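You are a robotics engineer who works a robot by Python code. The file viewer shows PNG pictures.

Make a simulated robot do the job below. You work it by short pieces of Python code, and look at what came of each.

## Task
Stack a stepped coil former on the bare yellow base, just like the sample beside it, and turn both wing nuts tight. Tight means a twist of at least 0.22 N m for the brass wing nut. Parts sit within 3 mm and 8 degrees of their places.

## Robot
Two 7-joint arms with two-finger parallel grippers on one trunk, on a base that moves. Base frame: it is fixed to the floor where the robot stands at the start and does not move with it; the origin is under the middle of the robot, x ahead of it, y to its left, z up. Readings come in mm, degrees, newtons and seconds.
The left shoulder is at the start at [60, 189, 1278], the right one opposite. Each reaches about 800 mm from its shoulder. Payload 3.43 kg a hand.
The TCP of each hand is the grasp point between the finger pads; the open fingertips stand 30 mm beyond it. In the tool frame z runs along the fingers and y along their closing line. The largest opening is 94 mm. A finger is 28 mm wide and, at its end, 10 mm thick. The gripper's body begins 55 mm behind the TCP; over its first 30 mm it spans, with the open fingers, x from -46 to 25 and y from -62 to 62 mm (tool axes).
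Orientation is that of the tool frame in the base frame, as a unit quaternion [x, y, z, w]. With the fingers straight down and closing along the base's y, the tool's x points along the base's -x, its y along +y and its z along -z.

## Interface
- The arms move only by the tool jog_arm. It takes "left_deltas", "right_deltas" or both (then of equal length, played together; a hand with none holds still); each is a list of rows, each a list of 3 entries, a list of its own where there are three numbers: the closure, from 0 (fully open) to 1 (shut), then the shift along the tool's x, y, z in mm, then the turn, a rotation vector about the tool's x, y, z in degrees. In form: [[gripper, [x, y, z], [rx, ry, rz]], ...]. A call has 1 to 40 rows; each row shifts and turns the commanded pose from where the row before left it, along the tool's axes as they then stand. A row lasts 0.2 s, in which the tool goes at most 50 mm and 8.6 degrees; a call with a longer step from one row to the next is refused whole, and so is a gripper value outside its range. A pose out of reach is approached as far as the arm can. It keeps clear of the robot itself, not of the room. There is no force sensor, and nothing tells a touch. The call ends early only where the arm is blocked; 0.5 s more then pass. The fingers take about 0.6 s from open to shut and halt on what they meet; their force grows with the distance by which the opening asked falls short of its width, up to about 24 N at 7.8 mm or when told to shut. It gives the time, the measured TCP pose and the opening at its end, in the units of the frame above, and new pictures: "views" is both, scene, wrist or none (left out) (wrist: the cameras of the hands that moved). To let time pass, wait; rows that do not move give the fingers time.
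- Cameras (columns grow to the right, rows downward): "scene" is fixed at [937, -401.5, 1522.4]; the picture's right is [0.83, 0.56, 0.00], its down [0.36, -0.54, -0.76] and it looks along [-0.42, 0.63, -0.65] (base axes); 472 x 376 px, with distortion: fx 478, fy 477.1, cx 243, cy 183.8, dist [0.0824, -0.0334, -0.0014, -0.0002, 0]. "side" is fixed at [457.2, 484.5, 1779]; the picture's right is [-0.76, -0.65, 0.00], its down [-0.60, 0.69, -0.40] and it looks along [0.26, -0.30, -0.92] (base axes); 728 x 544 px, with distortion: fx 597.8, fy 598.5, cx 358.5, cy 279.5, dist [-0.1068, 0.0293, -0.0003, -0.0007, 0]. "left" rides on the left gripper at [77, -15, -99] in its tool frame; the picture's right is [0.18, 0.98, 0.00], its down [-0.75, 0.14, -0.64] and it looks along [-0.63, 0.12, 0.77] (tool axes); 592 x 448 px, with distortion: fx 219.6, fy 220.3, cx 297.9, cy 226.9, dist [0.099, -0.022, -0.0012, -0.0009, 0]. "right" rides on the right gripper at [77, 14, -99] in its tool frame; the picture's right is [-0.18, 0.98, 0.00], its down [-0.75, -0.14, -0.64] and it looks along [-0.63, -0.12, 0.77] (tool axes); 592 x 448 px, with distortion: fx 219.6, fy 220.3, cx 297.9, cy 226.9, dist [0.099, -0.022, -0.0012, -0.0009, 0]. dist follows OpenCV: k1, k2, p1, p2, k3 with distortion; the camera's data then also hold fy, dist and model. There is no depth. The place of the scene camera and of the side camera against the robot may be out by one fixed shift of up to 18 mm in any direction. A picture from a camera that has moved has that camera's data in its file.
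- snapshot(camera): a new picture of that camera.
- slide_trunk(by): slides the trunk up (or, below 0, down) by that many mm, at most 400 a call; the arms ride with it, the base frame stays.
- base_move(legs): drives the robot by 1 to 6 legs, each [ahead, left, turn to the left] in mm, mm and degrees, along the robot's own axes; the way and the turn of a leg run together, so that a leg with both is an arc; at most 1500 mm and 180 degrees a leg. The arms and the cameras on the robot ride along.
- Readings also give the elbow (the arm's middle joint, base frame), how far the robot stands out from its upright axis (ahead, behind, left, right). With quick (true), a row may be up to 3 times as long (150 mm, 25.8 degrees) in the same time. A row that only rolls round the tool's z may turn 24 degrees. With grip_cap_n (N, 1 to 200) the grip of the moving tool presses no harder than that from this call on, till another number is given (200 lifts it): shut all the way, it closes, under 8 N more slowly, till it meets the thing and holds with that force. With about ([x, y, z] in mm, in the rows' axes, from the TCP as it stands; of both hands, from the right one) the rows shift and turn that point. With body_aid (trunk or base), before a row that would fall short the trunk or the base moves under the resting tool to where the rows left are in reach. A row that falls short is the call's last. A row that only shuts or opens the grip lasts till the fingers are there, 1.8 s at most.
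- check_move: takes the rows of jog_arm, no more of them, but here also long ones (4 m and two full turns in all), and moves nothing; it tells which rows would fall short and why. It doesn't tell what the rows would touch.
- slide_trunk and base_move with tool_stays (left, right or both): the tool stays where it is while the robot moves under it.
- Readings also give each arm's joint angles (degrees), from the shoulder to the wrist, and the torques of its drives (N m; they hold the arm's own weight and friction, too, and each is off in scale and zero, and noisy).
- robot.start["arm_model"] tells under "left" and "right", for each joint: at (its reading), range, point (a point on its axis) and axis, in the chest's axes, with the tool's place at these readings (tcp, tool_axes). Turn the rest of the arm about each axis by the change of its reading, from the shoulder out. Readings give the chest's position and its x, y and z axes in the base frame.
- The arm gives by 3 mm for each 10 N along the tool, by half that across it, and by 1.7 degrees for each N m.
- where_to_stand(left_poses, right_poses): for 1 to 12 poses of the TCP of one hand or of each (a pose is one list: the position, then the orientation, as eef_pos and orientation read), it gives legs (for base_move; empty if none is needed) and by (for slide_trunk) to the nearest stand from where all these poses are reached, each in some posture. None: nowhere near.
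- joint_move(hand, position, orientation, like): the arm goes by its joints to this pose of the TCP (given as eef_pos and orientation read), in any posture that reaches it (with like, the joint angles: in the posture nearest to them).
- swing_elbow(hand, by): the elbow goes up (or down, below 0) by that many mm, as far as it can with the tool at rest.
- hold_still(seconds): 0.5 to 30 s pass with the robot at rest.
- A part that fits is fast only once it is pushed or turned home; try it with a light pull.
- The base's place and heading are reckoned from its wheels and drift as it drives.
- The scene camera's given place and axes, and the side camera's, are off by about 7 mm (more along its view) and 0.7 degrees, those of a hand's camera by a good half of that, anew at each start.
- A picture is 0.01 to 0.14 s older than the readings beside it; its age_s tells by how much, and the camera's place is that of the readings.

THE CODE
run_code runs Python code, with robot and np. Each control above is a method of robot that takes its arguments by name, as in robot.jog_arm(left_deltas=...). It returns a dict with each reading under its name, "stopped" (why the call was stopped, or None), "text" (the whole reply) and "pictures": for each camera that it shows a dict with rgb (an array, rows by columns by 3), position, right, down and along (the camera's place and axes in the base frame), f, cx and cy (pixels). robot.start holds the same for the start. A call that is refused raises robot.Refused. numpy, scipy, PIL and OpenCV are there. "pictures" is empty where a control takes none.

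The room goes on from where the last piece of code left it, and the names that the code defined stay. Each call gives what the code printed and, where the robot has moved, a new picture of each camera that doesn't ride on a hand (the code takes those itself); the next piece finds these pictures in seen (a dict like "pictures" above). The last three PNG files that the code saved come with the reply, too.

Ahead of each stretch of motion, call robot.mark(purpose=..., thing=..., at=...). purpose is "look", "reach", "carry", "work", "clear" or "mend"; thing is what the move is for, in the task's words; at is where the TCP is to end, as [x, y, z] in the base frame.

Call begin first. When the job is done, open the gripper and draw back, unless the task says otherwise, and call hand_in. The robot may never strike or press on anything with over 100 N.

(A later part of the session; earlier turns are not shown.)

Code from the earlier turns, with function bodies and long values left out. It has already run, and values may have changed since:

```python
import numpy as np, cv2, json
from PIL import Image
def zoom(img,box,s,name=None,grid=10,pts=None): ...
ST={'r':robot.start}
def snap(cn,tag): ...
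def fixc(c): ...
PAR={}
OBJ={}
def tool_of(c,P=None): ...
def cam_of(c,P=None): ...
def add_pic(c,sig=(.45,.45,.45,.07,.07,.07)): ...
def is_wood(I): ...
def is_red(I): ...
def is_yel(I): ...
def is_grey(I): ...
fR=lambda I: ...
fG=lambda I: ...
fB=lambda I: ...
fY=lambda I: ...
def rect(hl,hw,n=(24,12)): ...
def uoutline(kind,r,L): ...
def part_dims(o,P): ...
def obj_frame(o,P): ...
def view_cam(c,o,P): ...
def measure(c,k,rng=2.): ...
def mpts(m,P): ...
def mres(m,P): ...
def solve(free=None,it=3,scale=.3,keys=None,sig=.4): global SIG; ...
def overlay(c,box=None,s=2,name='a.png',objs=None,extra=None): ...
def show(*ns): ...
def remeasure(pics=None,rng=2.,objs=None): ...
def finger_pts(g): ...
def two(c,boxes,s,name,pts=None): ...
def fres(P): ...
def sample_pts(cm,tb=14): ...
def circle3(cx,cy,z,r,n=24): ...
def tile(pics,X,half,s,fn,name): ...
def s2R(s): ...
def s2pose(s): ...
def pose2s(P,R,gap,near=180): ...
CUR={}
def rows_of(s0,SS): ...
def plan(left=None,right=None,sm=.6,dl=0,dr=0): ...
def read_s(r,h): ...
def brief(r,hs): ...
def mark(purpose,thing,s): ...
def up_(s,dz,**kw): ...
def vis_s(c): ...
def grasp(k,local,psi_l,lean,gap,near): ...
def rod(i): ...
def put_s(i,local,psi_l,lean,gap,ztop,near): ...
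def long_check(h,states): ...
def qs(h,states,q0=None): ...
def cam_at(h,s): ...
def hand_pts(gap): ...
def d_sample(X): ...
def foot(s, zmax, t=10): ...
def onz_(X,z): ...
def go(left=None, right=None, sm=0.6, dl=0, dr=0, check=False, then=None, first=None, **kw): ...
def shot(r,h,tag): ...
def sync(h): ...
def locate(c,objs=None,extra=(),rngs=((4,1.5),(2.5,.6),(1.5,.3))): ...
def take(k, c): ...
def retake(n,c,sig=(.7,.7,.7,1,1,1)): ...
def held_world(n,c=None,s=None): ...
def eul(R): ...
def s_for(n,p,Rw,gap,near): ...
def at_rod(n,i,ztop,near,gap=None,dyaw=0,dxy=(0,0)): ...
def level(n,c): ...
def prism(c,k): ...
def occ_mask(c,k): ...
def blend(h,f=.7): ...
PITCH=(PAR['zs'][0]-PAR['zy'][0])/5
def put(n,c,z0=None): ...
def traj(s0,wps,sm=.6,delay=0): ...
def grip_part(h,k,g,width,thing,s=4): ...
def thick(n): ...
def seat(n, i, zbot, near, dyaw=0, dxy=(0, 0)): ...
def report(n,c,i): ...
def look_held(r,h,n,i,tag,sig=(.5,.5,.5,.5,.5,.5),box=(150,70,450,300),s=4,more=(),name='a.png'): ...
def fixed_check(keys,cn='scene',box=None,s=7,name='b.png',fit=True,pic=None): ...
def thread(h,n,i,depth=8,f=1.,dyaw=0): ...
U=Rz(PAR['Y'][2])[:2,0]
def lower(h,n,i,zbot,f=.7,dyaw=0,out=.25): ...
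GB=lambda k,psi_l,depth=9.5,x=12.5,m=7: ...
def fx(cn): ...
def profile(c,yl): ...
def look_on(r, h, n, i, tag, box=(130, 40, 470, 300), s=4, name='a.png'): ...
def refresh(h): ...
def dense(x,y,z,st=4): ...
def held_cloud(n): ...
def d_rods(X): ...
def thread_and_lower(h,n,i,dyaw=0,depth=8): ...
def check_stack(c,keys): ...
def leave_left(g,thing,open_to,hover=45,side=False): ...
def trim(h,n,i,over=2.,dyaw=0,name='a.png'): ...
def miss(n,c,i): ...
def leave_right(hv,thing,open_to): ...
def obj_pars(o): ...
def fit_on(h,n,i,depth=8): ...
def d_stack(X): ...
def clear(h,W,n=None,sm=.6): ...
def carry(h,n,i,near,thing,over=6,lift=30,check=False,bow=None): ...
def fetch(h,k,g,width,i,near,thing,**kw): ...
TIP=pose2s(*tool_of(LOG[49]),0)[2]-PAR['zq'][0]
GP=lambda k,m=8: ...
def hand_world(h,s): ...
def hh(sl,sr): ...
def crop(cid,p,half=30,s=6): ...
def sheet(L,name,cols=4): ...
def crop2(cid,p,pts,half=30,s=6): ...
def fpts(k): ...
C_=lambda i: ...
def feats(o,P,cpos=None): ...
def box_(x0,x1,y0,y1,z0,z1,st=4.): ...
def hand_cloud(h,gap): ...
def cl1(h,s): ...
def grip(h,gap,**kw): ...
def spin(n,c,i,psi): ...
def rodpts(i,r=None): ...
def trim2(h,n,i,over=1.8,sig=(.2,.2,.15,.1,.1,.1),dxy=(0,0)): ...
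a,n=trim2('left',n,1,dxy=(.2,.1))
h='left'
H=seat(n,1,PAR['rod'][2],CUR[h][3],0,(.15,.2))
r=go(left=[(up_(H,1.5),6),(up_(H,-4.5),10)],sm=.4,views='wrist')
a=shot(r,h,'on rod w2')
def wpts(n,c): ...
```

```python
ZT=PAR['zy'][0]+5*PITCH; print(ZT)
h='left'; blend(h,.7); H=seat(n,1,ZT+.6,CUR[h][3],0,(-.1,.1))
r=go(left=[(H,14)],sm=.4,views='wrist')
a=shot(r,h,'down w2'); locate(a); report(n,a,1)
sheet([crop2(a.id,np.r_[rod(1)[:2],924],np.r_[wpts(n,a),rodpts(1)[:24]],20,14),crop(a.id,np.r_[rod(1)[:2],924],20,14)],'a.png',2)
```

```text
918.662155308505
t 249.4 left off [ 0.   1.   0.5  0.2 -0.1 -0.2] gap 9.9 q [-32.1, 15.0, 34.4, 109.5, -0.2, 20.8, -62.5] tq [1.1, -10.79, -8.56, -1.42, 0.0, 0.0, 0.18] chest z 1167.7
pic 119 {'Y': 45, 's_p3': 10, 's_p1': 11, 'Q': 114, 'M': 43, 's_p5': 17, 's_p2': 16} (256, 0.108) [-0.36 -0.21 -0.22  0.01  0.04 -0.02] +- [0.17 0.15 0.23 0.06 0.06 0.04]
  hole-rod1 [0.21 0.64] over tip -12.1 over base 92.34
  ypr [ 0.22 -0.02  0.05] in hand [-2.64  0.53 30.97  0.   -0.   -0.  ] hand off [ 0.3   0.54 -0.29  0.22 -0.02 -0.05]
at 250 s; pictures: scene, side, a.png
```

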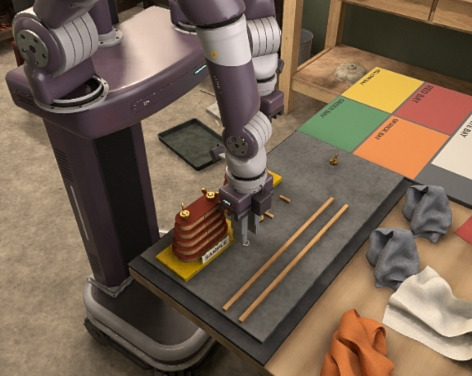

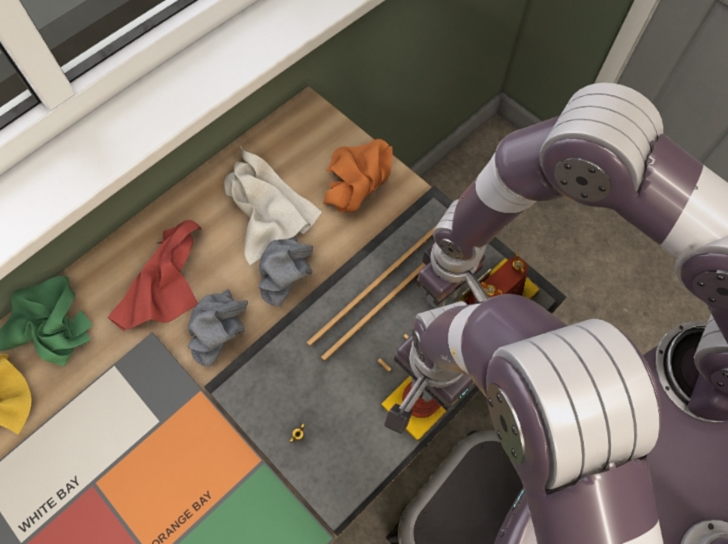

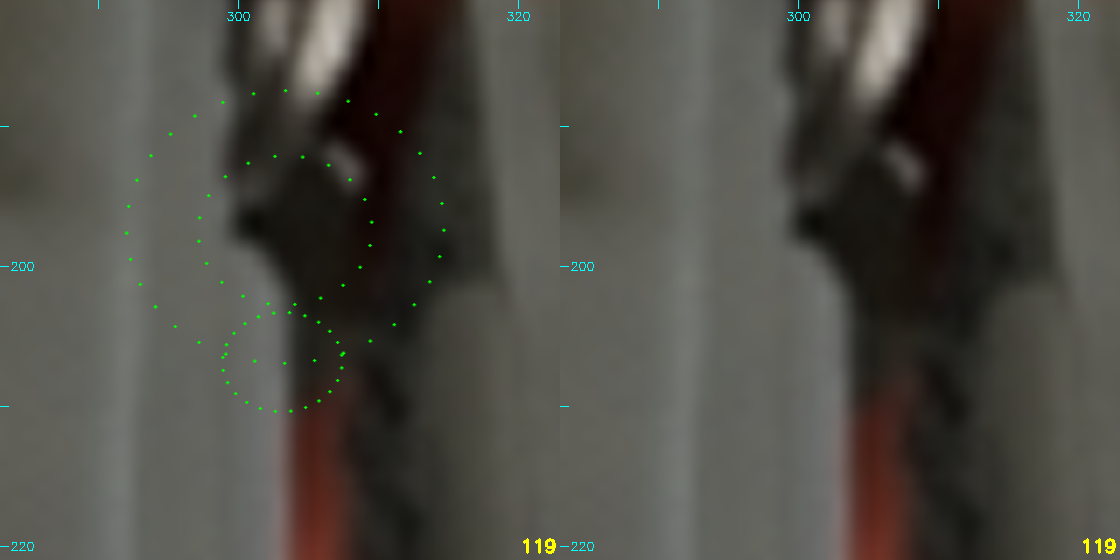

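```python
a2=refresh('left')
def bright(img,g=.6): return (255*(img/255.)**g).astype(np.uint8)
Image.fromarray(np.hstack([zoom(bright(c.rgb),(270,145,340,235),9.5) for c in (a,a2)])).save('a.png')
Image.fromarray(zoom(a2.rgb,(130,20,470,300),4)).save('b.png')
b2=snap('right','look'); Image.fromarray(zoom(b2.rgb,(0,0,592,448),2.2)).save('c.png')
print(ST['r']['left_finger_gap'])
```

```text
pic 120 {'Y': 44, 's_p3': 10, 's_p1': 10, 'Q': 114, 'M': 43, 's_p5': 16, 's_p2': 16} (253, 0.115) [-0.42 -0.2   0.02 -0.    0.03 -0.04] +- [0.17 0.16 0.24 0.06 0.06 0.04]
9.9
at 250 s; pictures: a.png, b.png, c.png
```

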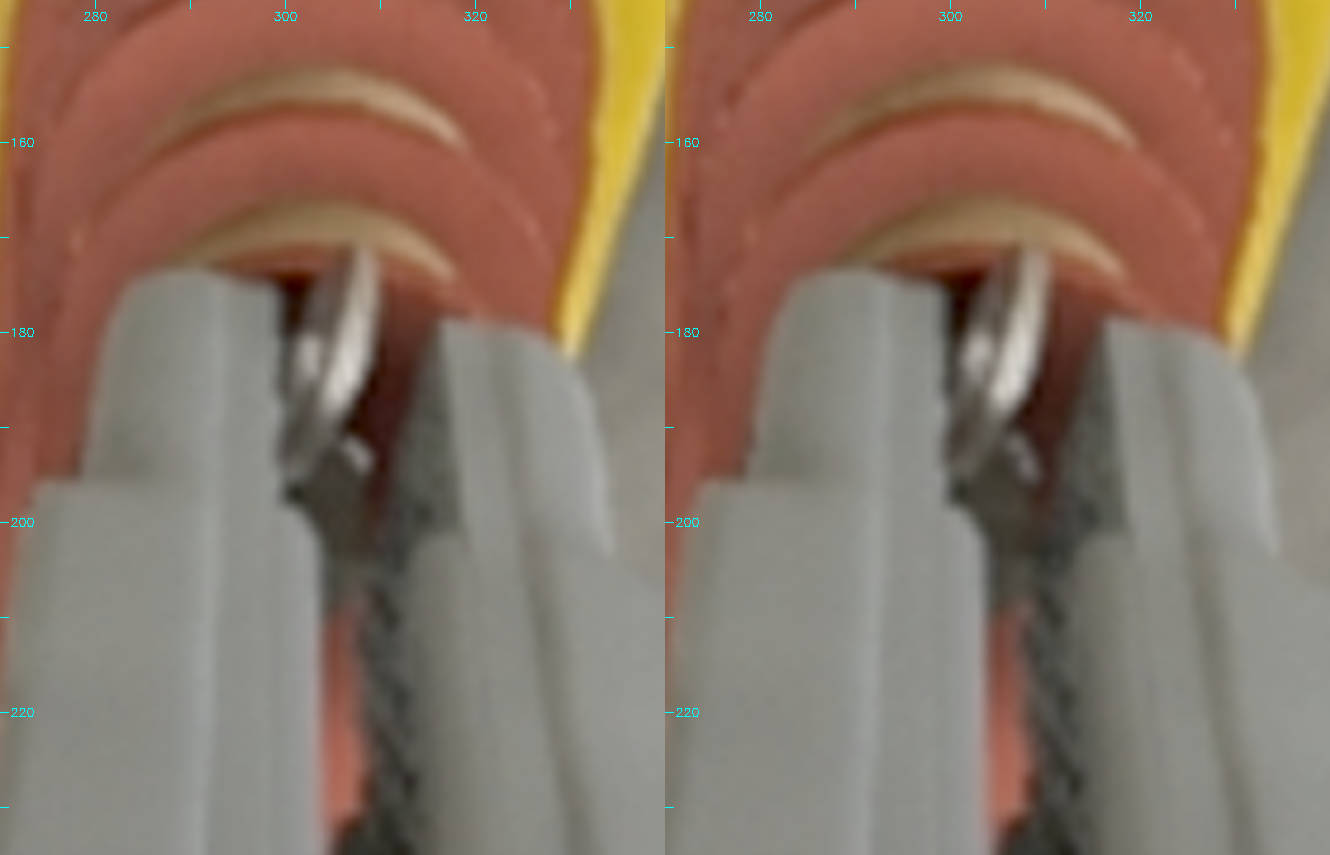

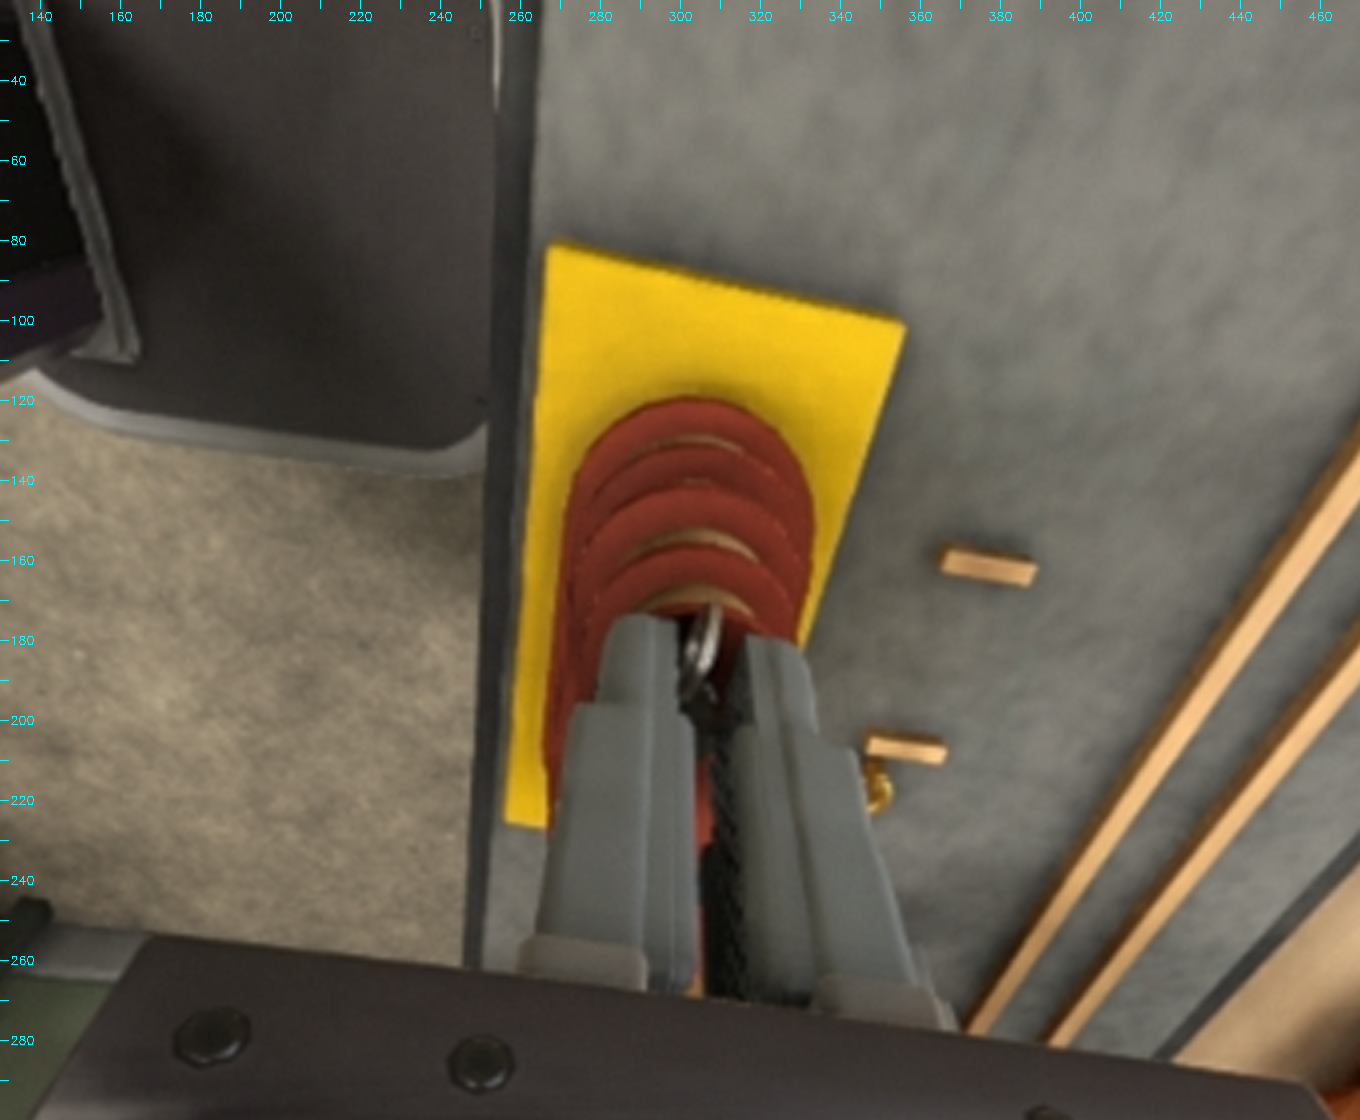

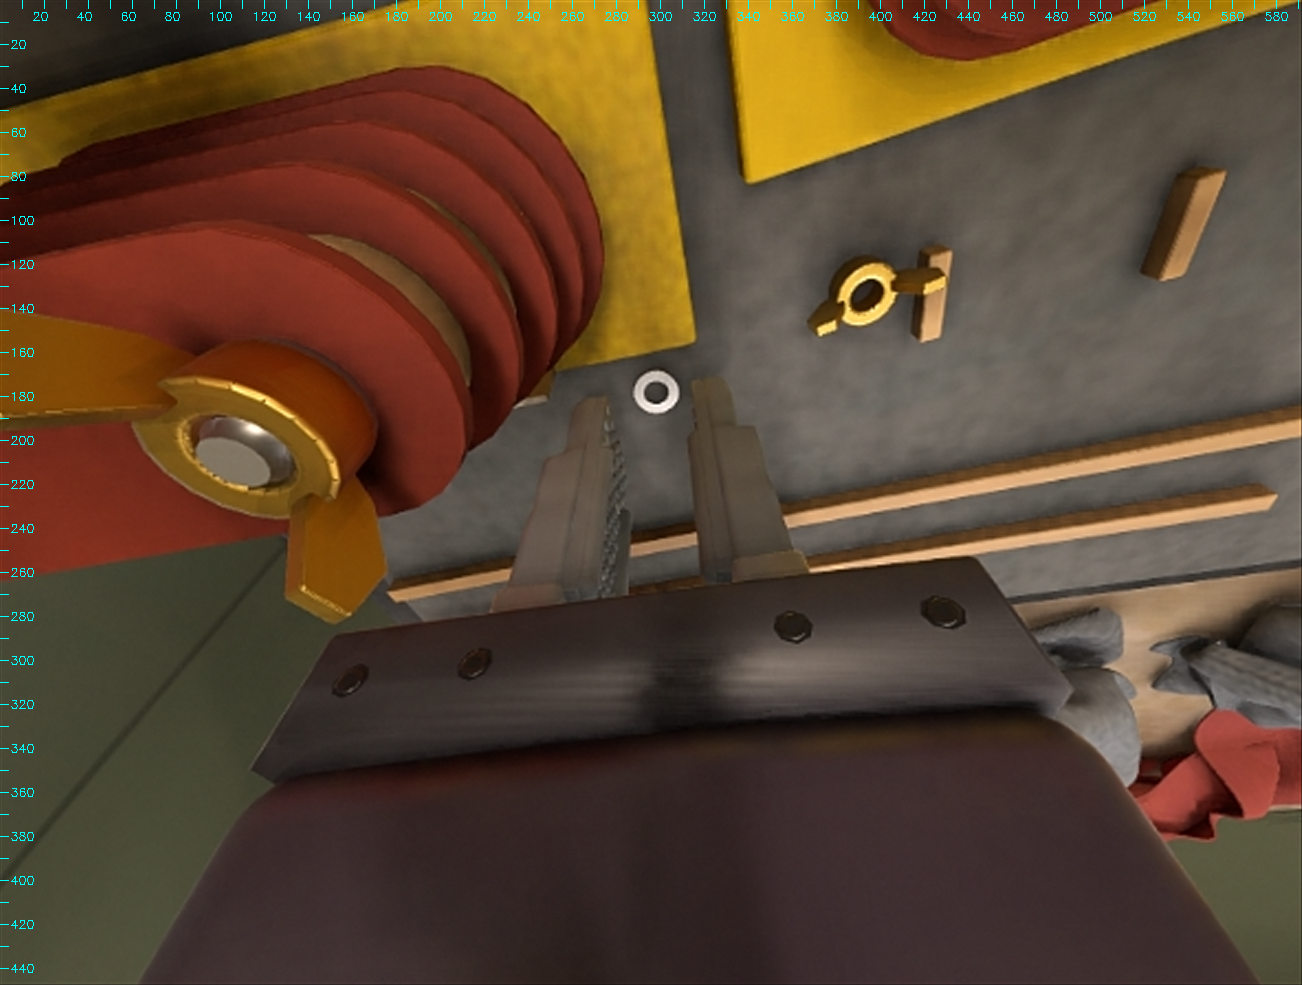

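```python
imgs=[a.rgb,a2.rgb]+[snap('left','again').rgb for _ in range(4)]
AV=np.mean([im.astype(float) for im in imgs],0)
G_=(255*(AV/255.)**.55).astype(np.uint8)
Image.fromarray(zoom(G_,(290,164,322,214),22,grid=2)).save('a.png')
cc=cam_of(a2); P,Rt=tool_of(a2)
print('rod1',rod(1),'tool',vis_s(a2).round(2))
for uv,z in (((304.5,183.5),ZT+7.8),): print(cc.onz(np.array(uv),z)-np.r_[rod(1)[:2],ZT])
sd=fx('side'); Image.fromarray(zoom(sd['rgb'],(370,350,470,450),10)).save('b.png')
```

```text
rod1 [519.4747659  258.61433014 826.63524567] tool [ 5.1913e+02  2.6189e+02  9.2188e+02  8.5200e+01 -6.0000e-02 -1.5000e-01
  1.1000e+01]
[-1.02927014 14.52879732  7.8       ]
at 250 s; pictures: a.png, b.png
```

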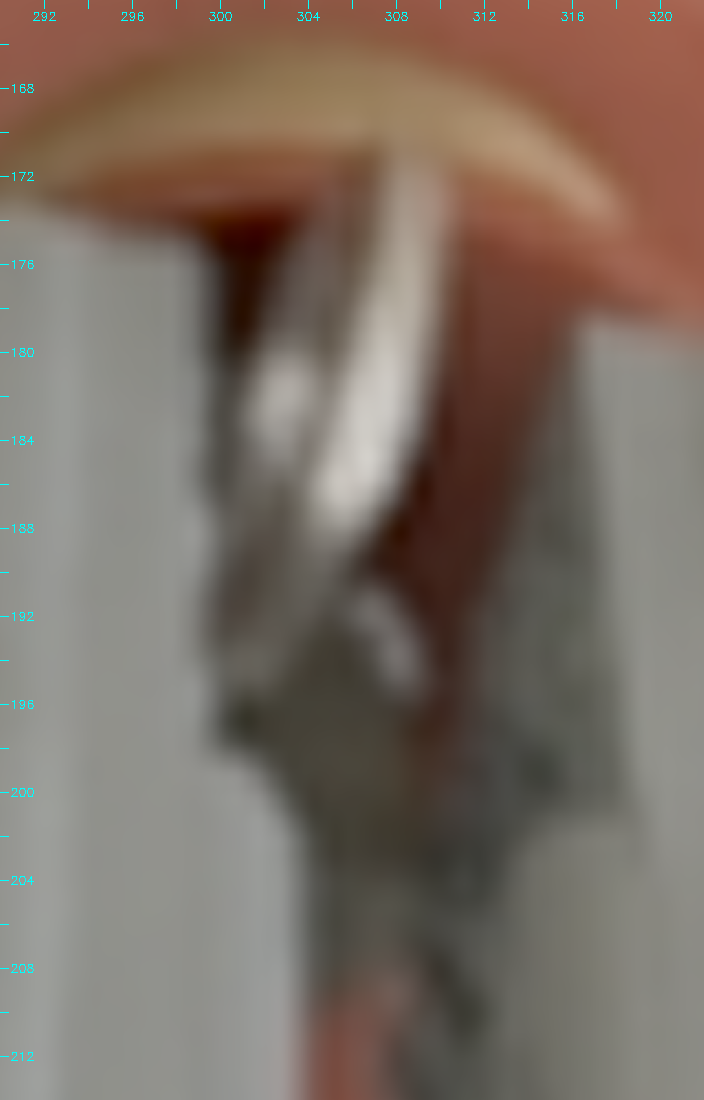

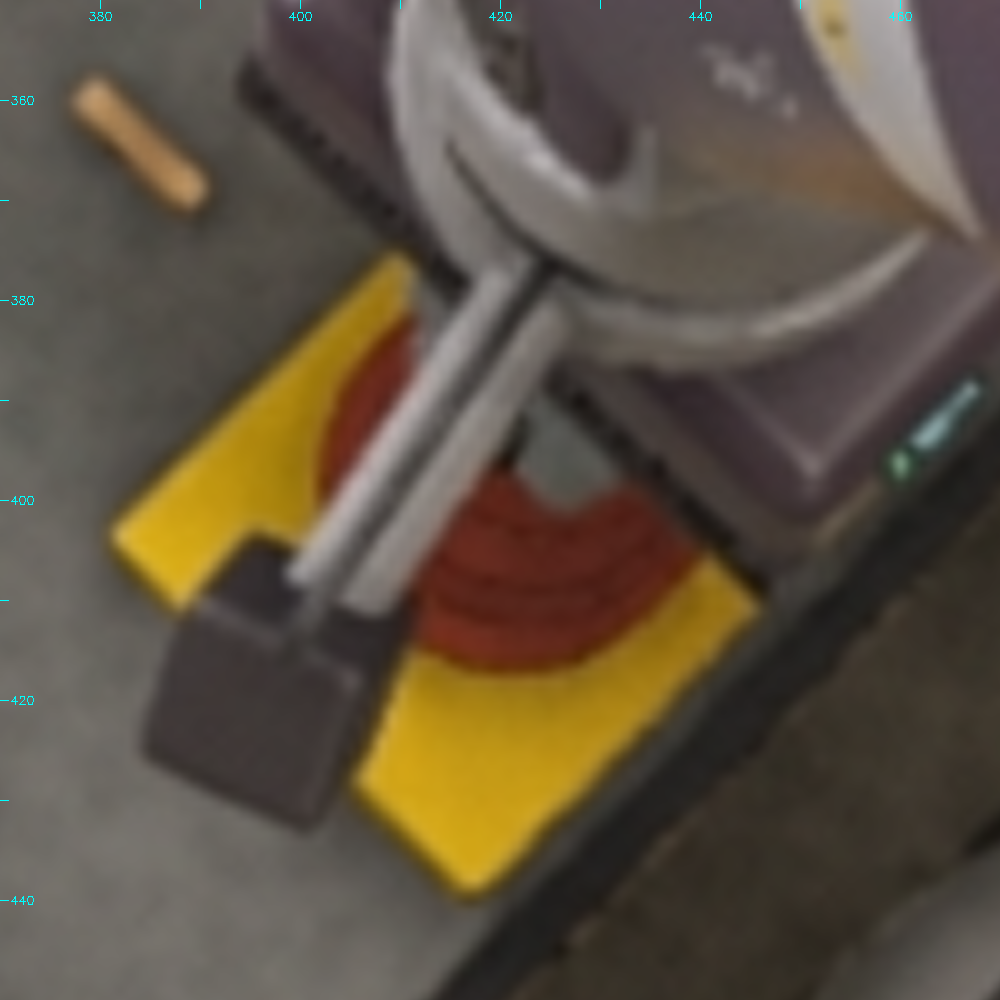

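```python
from scipy.optimize import least_squares
uR=U.copy(); uR3=np.r_[U,0]; vR3=np.array([U[1],-U[0],0])   # along the stack (+y-ish), across (+x-ish)
def ring(q,side,r=8,nn=200):
    u,v,yaw,lean=q[:4]; ya,le=np.radians(yaw),np.radians(lean)
    e1=uR3*np.cos(ya)+vR3*np.sin(ya); nh=vR3*np.cos(ya)-uR3*np.sin(ya); e2=np.array([0,0,1.])*np.cos(le)+nh*np.sin(le); nr=nh*np.cos(le)-np.array([0,0,1.])*np.sin(le)
    c0=np.r_[rod(1)[:2],ZT+8*np.cos(le)+.8*abs(np.sin(le))+(q[4] if len(q)>4 else 0)]+u*uR3+v*vR3; t=np.linspace(0,2*np.pi,nn)
    return c0+side*.8*nr+r*(np.cos(t)[:,None]*e1+np.sin(t)[:,None]*e2),t
RS_=np.array([(310.6,172),(310,177),(309.3,181),(308.3,185),(306.7,189),(304.8,192),(302.8,195)]); NL=np.array([(307.5,172),(307,176),(306,180),(305,184),(303.8,188)]); FL=np.array([(304.8,172),(303,176),(301.8,180),(300.8,184)])
def res(q):
    o=[]
    for pts_,side,near in((RS_,1,1),(NL,-1,1),(FL,-1,-1)):
        X,t=ring(q,side,nn=600); k=near*np.cos(t-np.radians(60))>-.15; uv=cc.proj(X[k]); o+=list(np.linalg.norm(uv[None]-pts_[:,None],axis=2).min(1))
    X,t=ring(q,1); uv=cc.proj(X); o.append((uv[:,1].max()-196)*.7); o.append((uv[:,1].min()-169.3)*.4)
    return np.array(o)
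outs=[]
for y0,l0 in((10,0),(20,-15),(0,15),(25,10),(0,-15)):
    s=least_squares(res,[14,-2,y0,l0]); print(s.x.round(1),np.sqrt(np.mean(s.fun**2)).round(2)); outs.append(s)
s=min(outs,key=lambda s:s.cost); q=s.x
X=np.r_[ring(q,1,nn=40)[0],ring(q,-1,nn=40)[0],ring(q,-1,4.3,24)[0]]
Image.fromarray(zoom(G_,(290,164,322,214),22,grid=2,pts=cc.proj(X))).save('a.png')
Xt=(X-P)@Rt; print('in tool',Xt.min(0).round(1),Xt.max(0).round(1)); print('dist to rod axis',np.linalg.norm(X[:,:2]-rod(1)[:2],axis=1).min())
for k in (Xt[:,1].argmin(),Xt[:,1].argmax(),Xt[:,2].argmax()): print(Xt[k].round(1))
print('plate',PAR['s_p4'],(PAR['s_p4'][:2]-PAR['Y'][:2])@U)
```

```text
[15.2 -2.3  7.8  0.7] 0.31
[15.3 -2.3  7.6  0.7] 0.31
[15.2 -2.3  7.8  0.7] 0.31
[15.2 -2.3  7.8  0.7] 0.31
[15.2 -2.3  7.8  0.7] 0.31
in tool [ 3.9 -3.6 17.2] [20.   0.1 33.2]
dist to rod axis 7.636443401539438
[ 4.1 -3.6 25.8]
[19.7  0.1 23.9]
[11.5 -1.1 33.2]
plate [516.46716802 226.04572437  85.23497147] -0.6978318584681266
at 250 s; pictures: a.png
```

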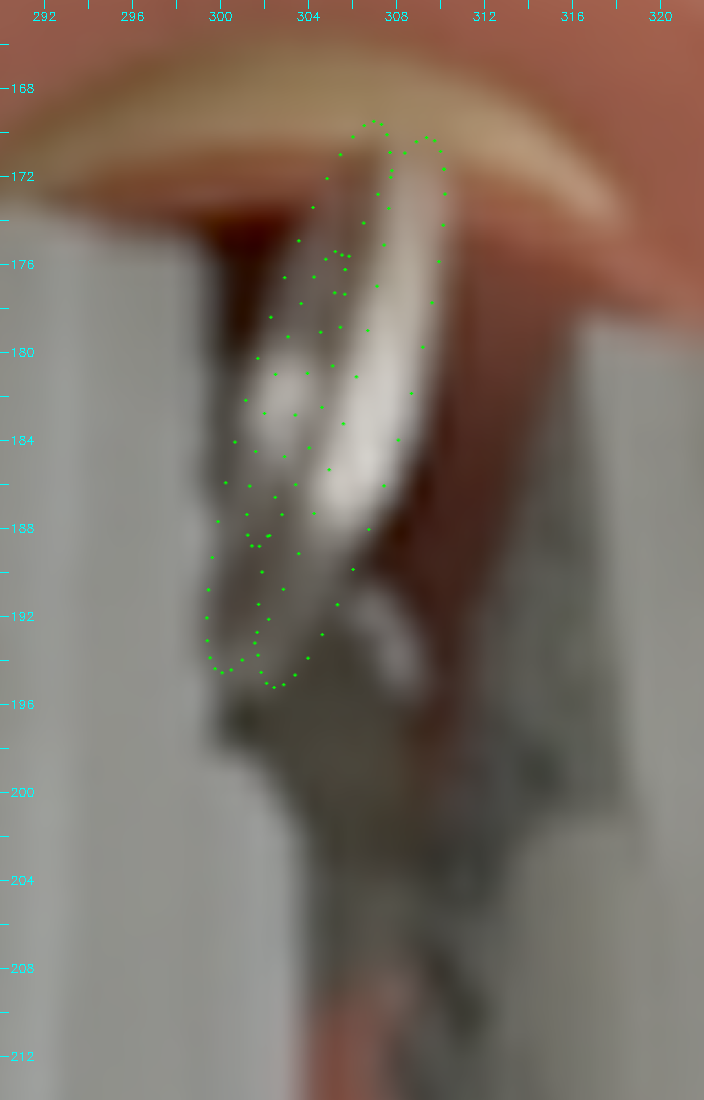

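```python
OBJ[n]['on']=False
qW=q.copy(); Wc=np.r_[rod(1)[:2],ZT+8]+qW[0]*uR3+qW[1]*vR3
mark('mend','washer for the left rod',np.r_[Wc[:2],ZT+9+TIP,77.5,0,0,2])
r=grip('left',14.3); a=shot(r,'left','open w2'); locate(a); print(vis_s(a).round(2))
def ringshow(c,q,box=(280,150,340,214),s=14,name='a.png'):
    X=np.r_[ring(q,1,nn=30)[0],ring(q,-1,nn=30)[0]]; g=bright(c.rgb,.6)
    Image.fromarray(np.hstack([zoom(g,box,s,pts=cam_of(c).proj(X)),zoom(g,box,s)])).save(name)
ringshow(a,qW,s=11)
```

```text
t 250.2 gap 14.1 tq [1.75, -10.37, -8.04, -1.5, 0.06, -0.02, 0.12] None
pic 126 {'Y': 45, 's_p3': 10, 's_p1': 9, 'Q': 114, 'M': 41, 's_p5': 17, 's_p2': 12} (248, 0.114) [ 0.29 -0.24 -0.56  0.    0.06  0.04] +- [0.17 0.16 0.24 0.06 0.06 0.04]
[ 5.1946e+02  2.6160e+02  9.2140e+02  8.4630e+01 -6.0000e-02 -1.3000e-01
  1.4300e+01]
at 250 s; pictures: scene, side, a.png
```

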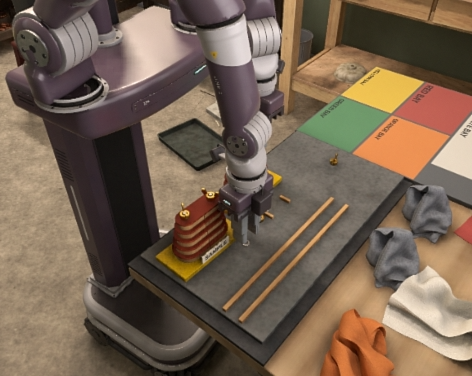

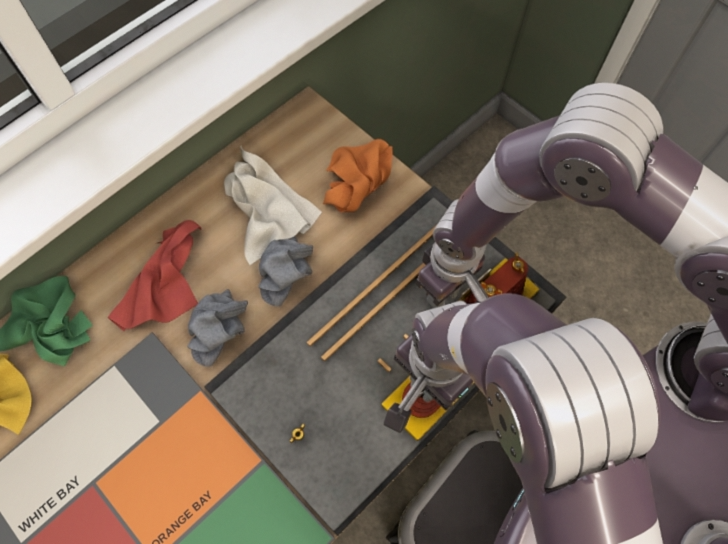

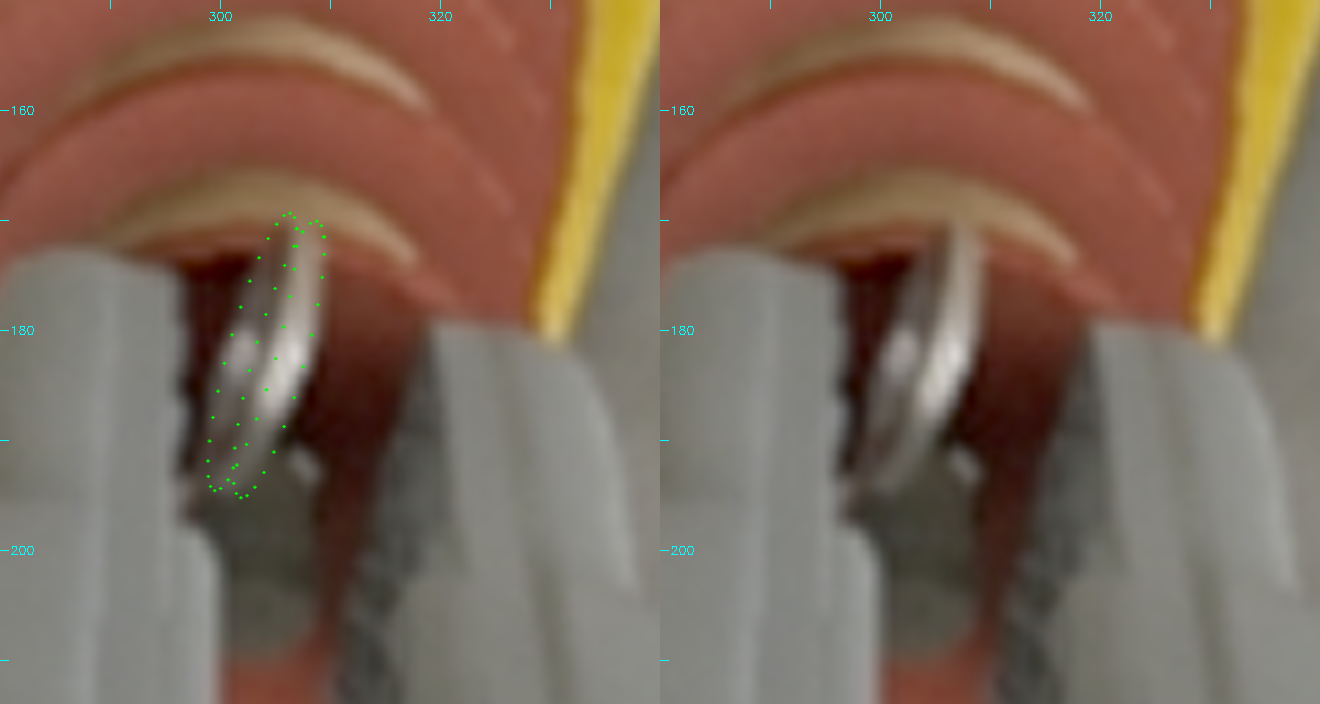

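```python
h='left'; sync(h); e1=uR3*np.cos(np.radians(qW[2]))+vR3*np.sin(np.radians(qW[2]))
g=np.r_[(Wc+6.5*e1)[:2],ZT+9+TIP,np.degrees(np.arctan2(e1[1],e1[0])),0,0,19.]; print(g.round(1))
CUR[h][6]=19; c0=CUR[h].copy(); w1_=c0+(g-c0)*.25; w1_[2]=c0[2]+5
r=go(left=[(w1_,15),(g,20)],first={h:19},sm=.4,views='wrist'); a=shot(r,h,'straddle w2'); locate(a); print('hand off',(vis_s(a)-CUR[h])[:6].round(2))
P,Rt=tool_of(a); print('washer in tool',((Wc-P)@Rt).round(1),'rod',((np.r_[rod(1)[:2],930]-P)@Rt).round(1))
ringshow(a,qW,box=(270,175,335,245),s=10)
```

```text
[519.8 280.3 930.1  77.6   0.    0.   19. ]
t 252.7 left off [-1.  -1.3  0.7  0.1 -0.2  0.2] gap 18.9 q [-28.9, 12.9, 34.2, 111.4, 0.7, 21.6, -73.9] tq [0.92, -10.23, -8.06, -1.59, -0.03, 0.03, 0.2] chest z 1167.8
pic 127 {'Y': 33, 's_p3': 11, 's_p1': 12, 'Q': 121, 'M': 34, 's_p5': 11} (222, 0.118) [ 0.45  0.64 -0.38 -0.01  0.02  0.06] +- [0.2  0.19 0.27 0.06 0.06 0.05]
hand off [ 0.49  0.16 -0.1   0.28 -0.24  0.21]
washer in tool [-6.7 -0.5 33.4] rod [-21.5   3.8  30.1]
at 253 s; pictures: scene, side, a.png
```

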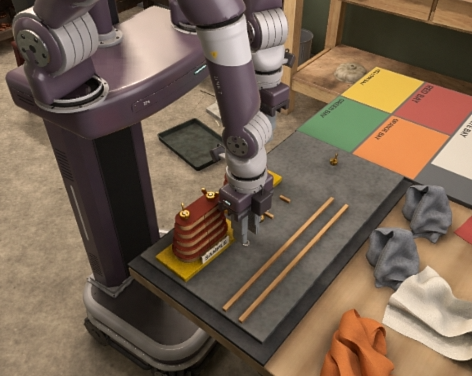

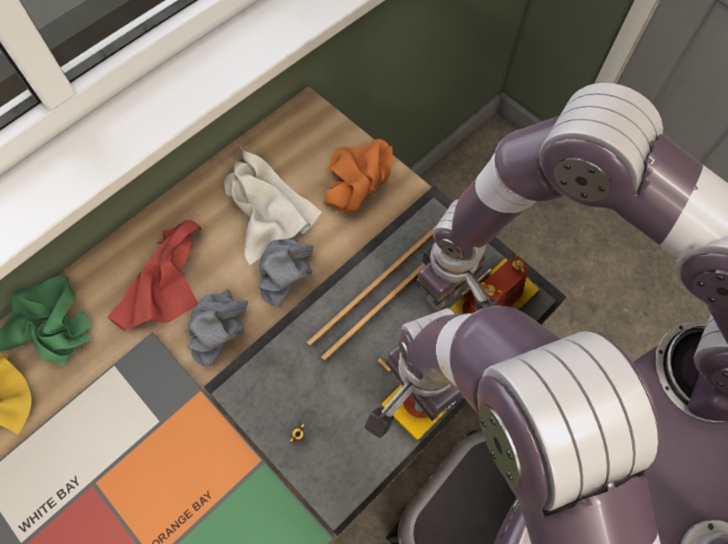

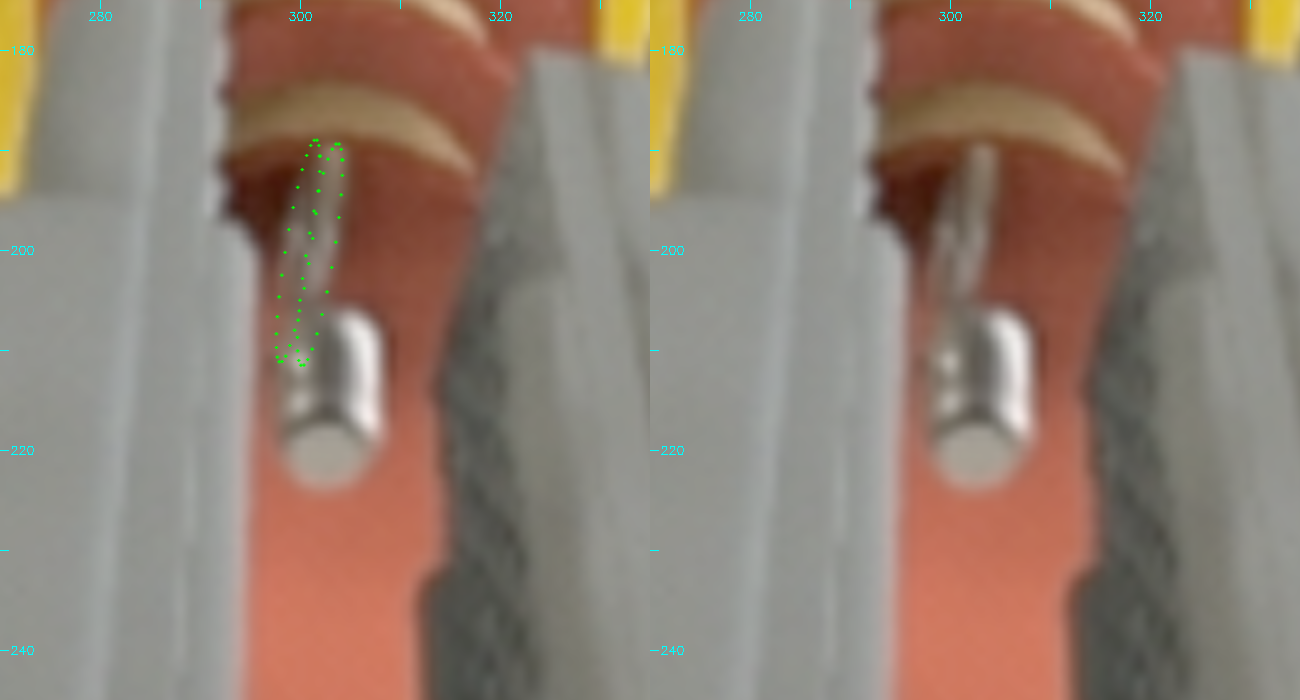

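```python
r=grip('left',0,grip_cap_n=7.5); a=shot(r,'left','pinch w2'); locate(a); print(vis_s(a).round(2))
ringshow(a,qW,box=(270,165,335,245),s=10)
```

```text
t 253.9 gap 0.7 tq [1.6, -9.69, -8.44, -1.83, 0.12, 0.16, 0.11] None
pic 128 {'Y': 49, 's_p3': 9, 's_p1': 11, 'Q': 120, 'M': 39, 's_p5': 16, 'w1': 16, 'n1': 70} (330, 0.159) [ 0.73  0.15  0.66 -0.09 -0.01 -0.01] +- [0.18 0.19 0.24 0.05 0.06 0.04]
[ 5.2080e+02  2.8022e+02  9.3062e+02  7.7870e+01 -1.0000e-02  2.6000e-01
  0.0000e+00]
at 254 s; pictures: scene, side, a.png
```

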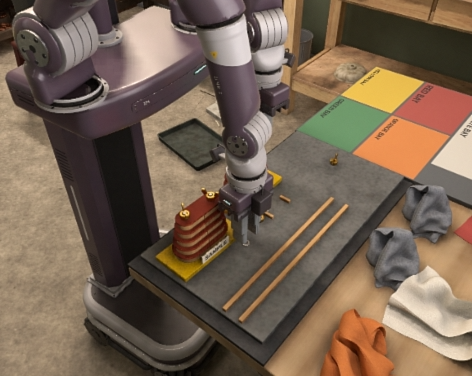

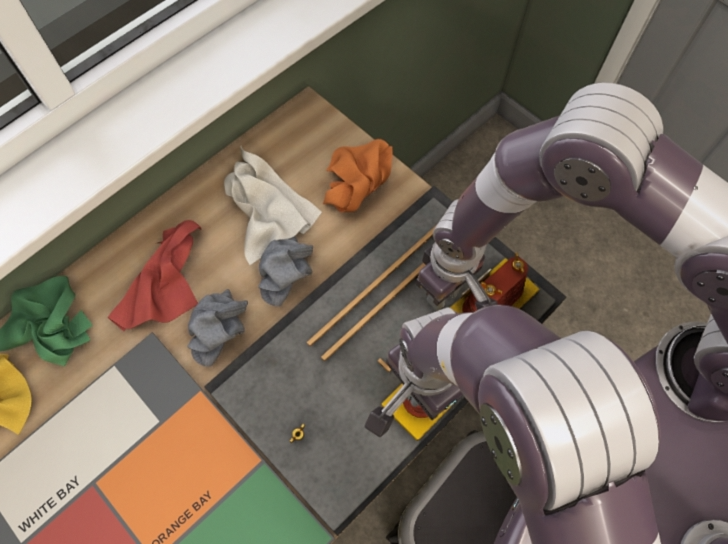

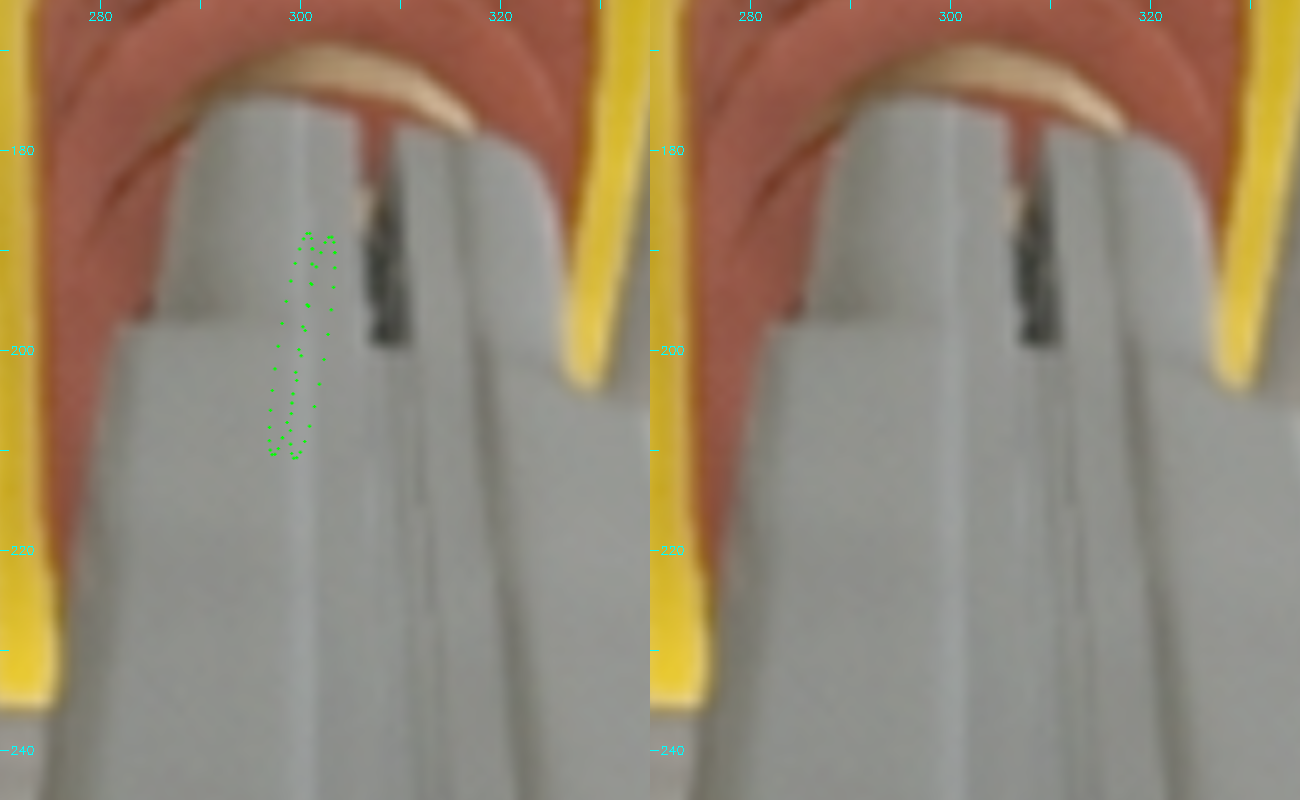

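```python
h='left'; sync(h); c0=CUR[h].copy()
for sd_ in (12,-12): qs(h,[np.array([615,335,827.4,80,0,sd_,0.])]); print(s2pose(np.array([615,335,827.4,80,0,sd_,0.]))[1][:,2].round(2))
```

```text
left [615. 335. 827.  80.   0.] q [-14.  53.  15.  89.   1.  35. -88.] 0.0 elbow [ 529.  359. 1292.] wrist [ 663.  327. 1057.]
[-0.2   0.04 -0.98]
left [615. 335. 827.  80.   0.] q [-15.  46.  15. 114.   7.  -7. -92.] 0.0 elbow [ 512.  358. 1324.] wrist [ 567.  344. 1057.]
[ 0.2  -0.04 -0.98]
at 254 s; pictures: none, as the robot has not moved
```

```python
g=np.array([615,335,827.5,80,0,12,0.])
W=[(up_(c0,14),50),(np.array([585,318,925,79,0,4,0.]),150),(up_(g,25),150),(up_(g,1.5),50)]
cl=clear(h,W,sm=.5); print(cl.min(0))
mark('mend','washer for the left rod',g)
r=go(left=W,sm=.5,views='wrist'); a=shot(r,h,'lay w2'); locate(a); print('hand off',(vis_s(a)-CUR[h])[:6].round(2))
Image.fromarray(zoom(bright(a.rgb,.7),(250,140,370,240),9)).save('a.png')
```

```text
[  3.80478215 149.30675078  99.        ]
t 256.6 left off [-1.1 -0.7 -0.2 -0.1 -0.3 -0.2] gap 1.2 q [-14.0, 45.4, 28.1, 81.4, 1.5, 36.8, -87.5] tq [1.27, -15.12, -9.27, -1.92, -0.02, 0.2, 0.22] chest z 1166.7
pic 129 {'Y': 24, 's_p3': 10, 'Q': 22, 'M': 14, 'n2': 39} (109, 0.139) [-0.1   0.41  0.05  0.   -0.04  0.01] +- [0.07 0.06 0.12 0.07 0.05 0.04]
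hand off [-0.6   0.34 -0.45 -0.08 -0.18 -0.16]
at 257 s; pictures: scene, side, a.png
```

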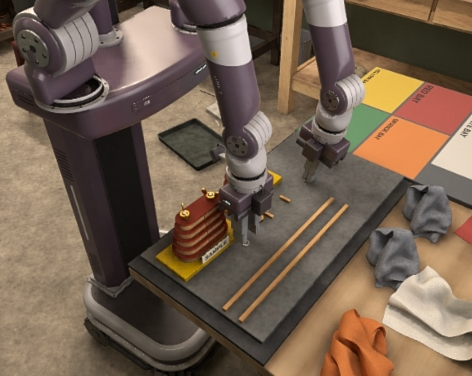

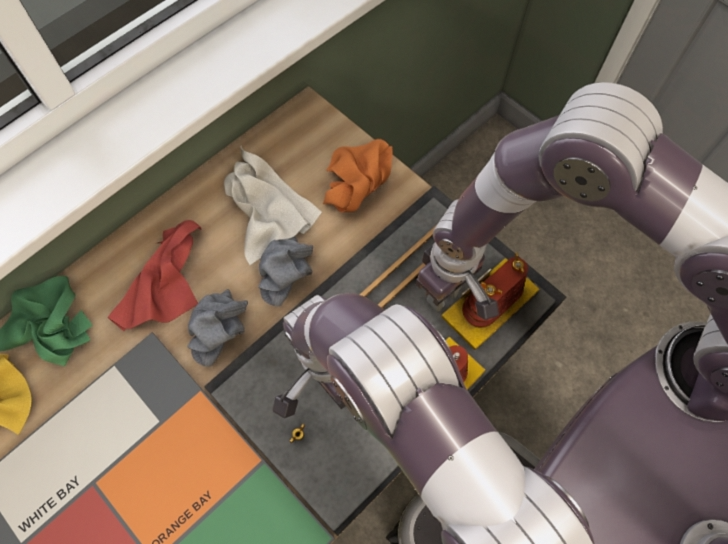

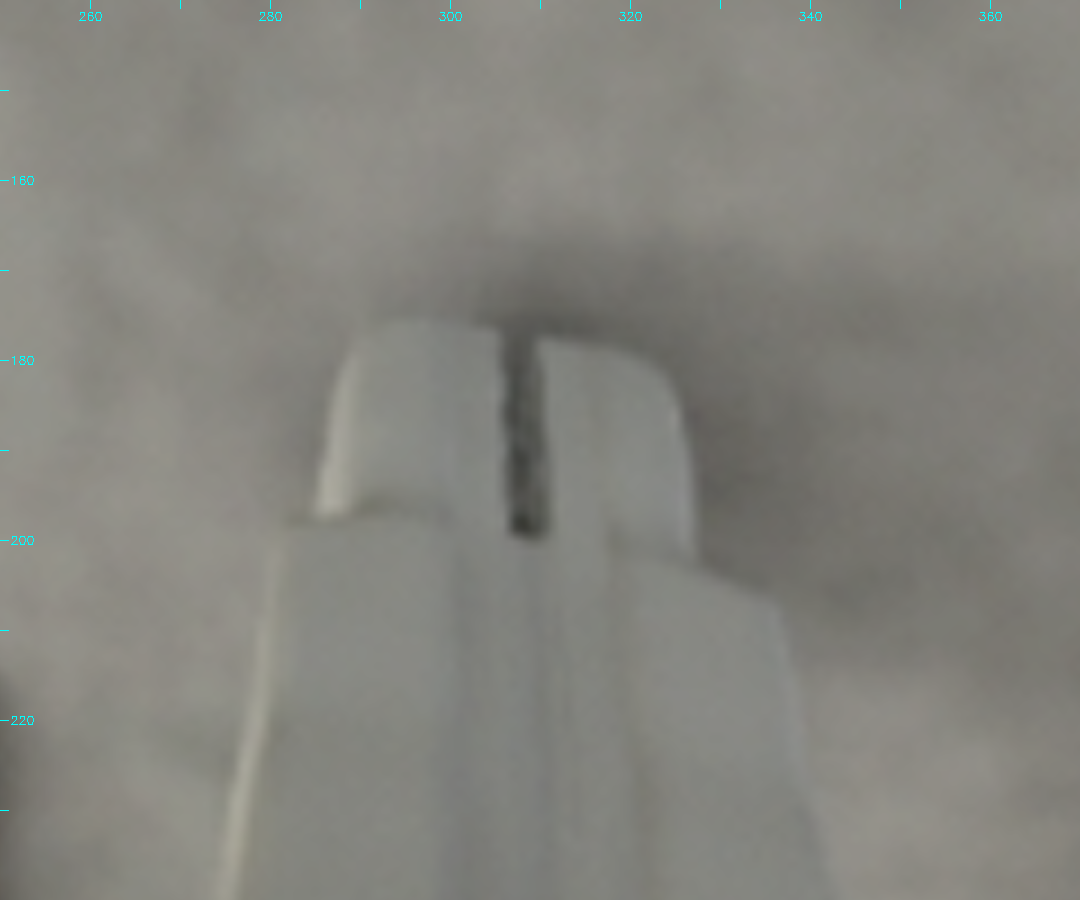

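```python
sync(h); g=CUR[h].copy(); g[2]=827.0; g[6]=0; CUR[h][6]=0
r=go(left=[(g,8)],then={h:34},sm=.4,views='wrist'); a=shot(r,h,'laid w2'); locate(a); print(vis_s(a).round(1))
Image.fromarray(zoom(bright(a.rgb,.8),(230,120,390,260),7)).save('a.png')
```

```text
t 258.1 left off [ 0.1 -1.5 -0.   0.  -0.1 -0. ] gap 34.5 q [-14.0, 45.9, 28.0, 81.0, 1.6, 36.8, -87.6] tq [1.58, -14.7, -8.82, -2.22, 0.03, 0.25, 0.22] chest z 1166.7
pic 130 {'Y': 17, 's_p3': 8, 'Q': 16, 'M': 13, 'n2': 35} (89, 0.154) [-0.19  0.15 -0.64  0.01 -0.03 -0.  ] +- [0.08 0.06 0.12 0.07 0.05 0.04]
[ 6.149e+02  3.345e+02  8.263e+02  7.990e+01 -2.000e-01  1.180e+01
  3.400e+01]
at 258 s; pictures: scene, side, a.png
```

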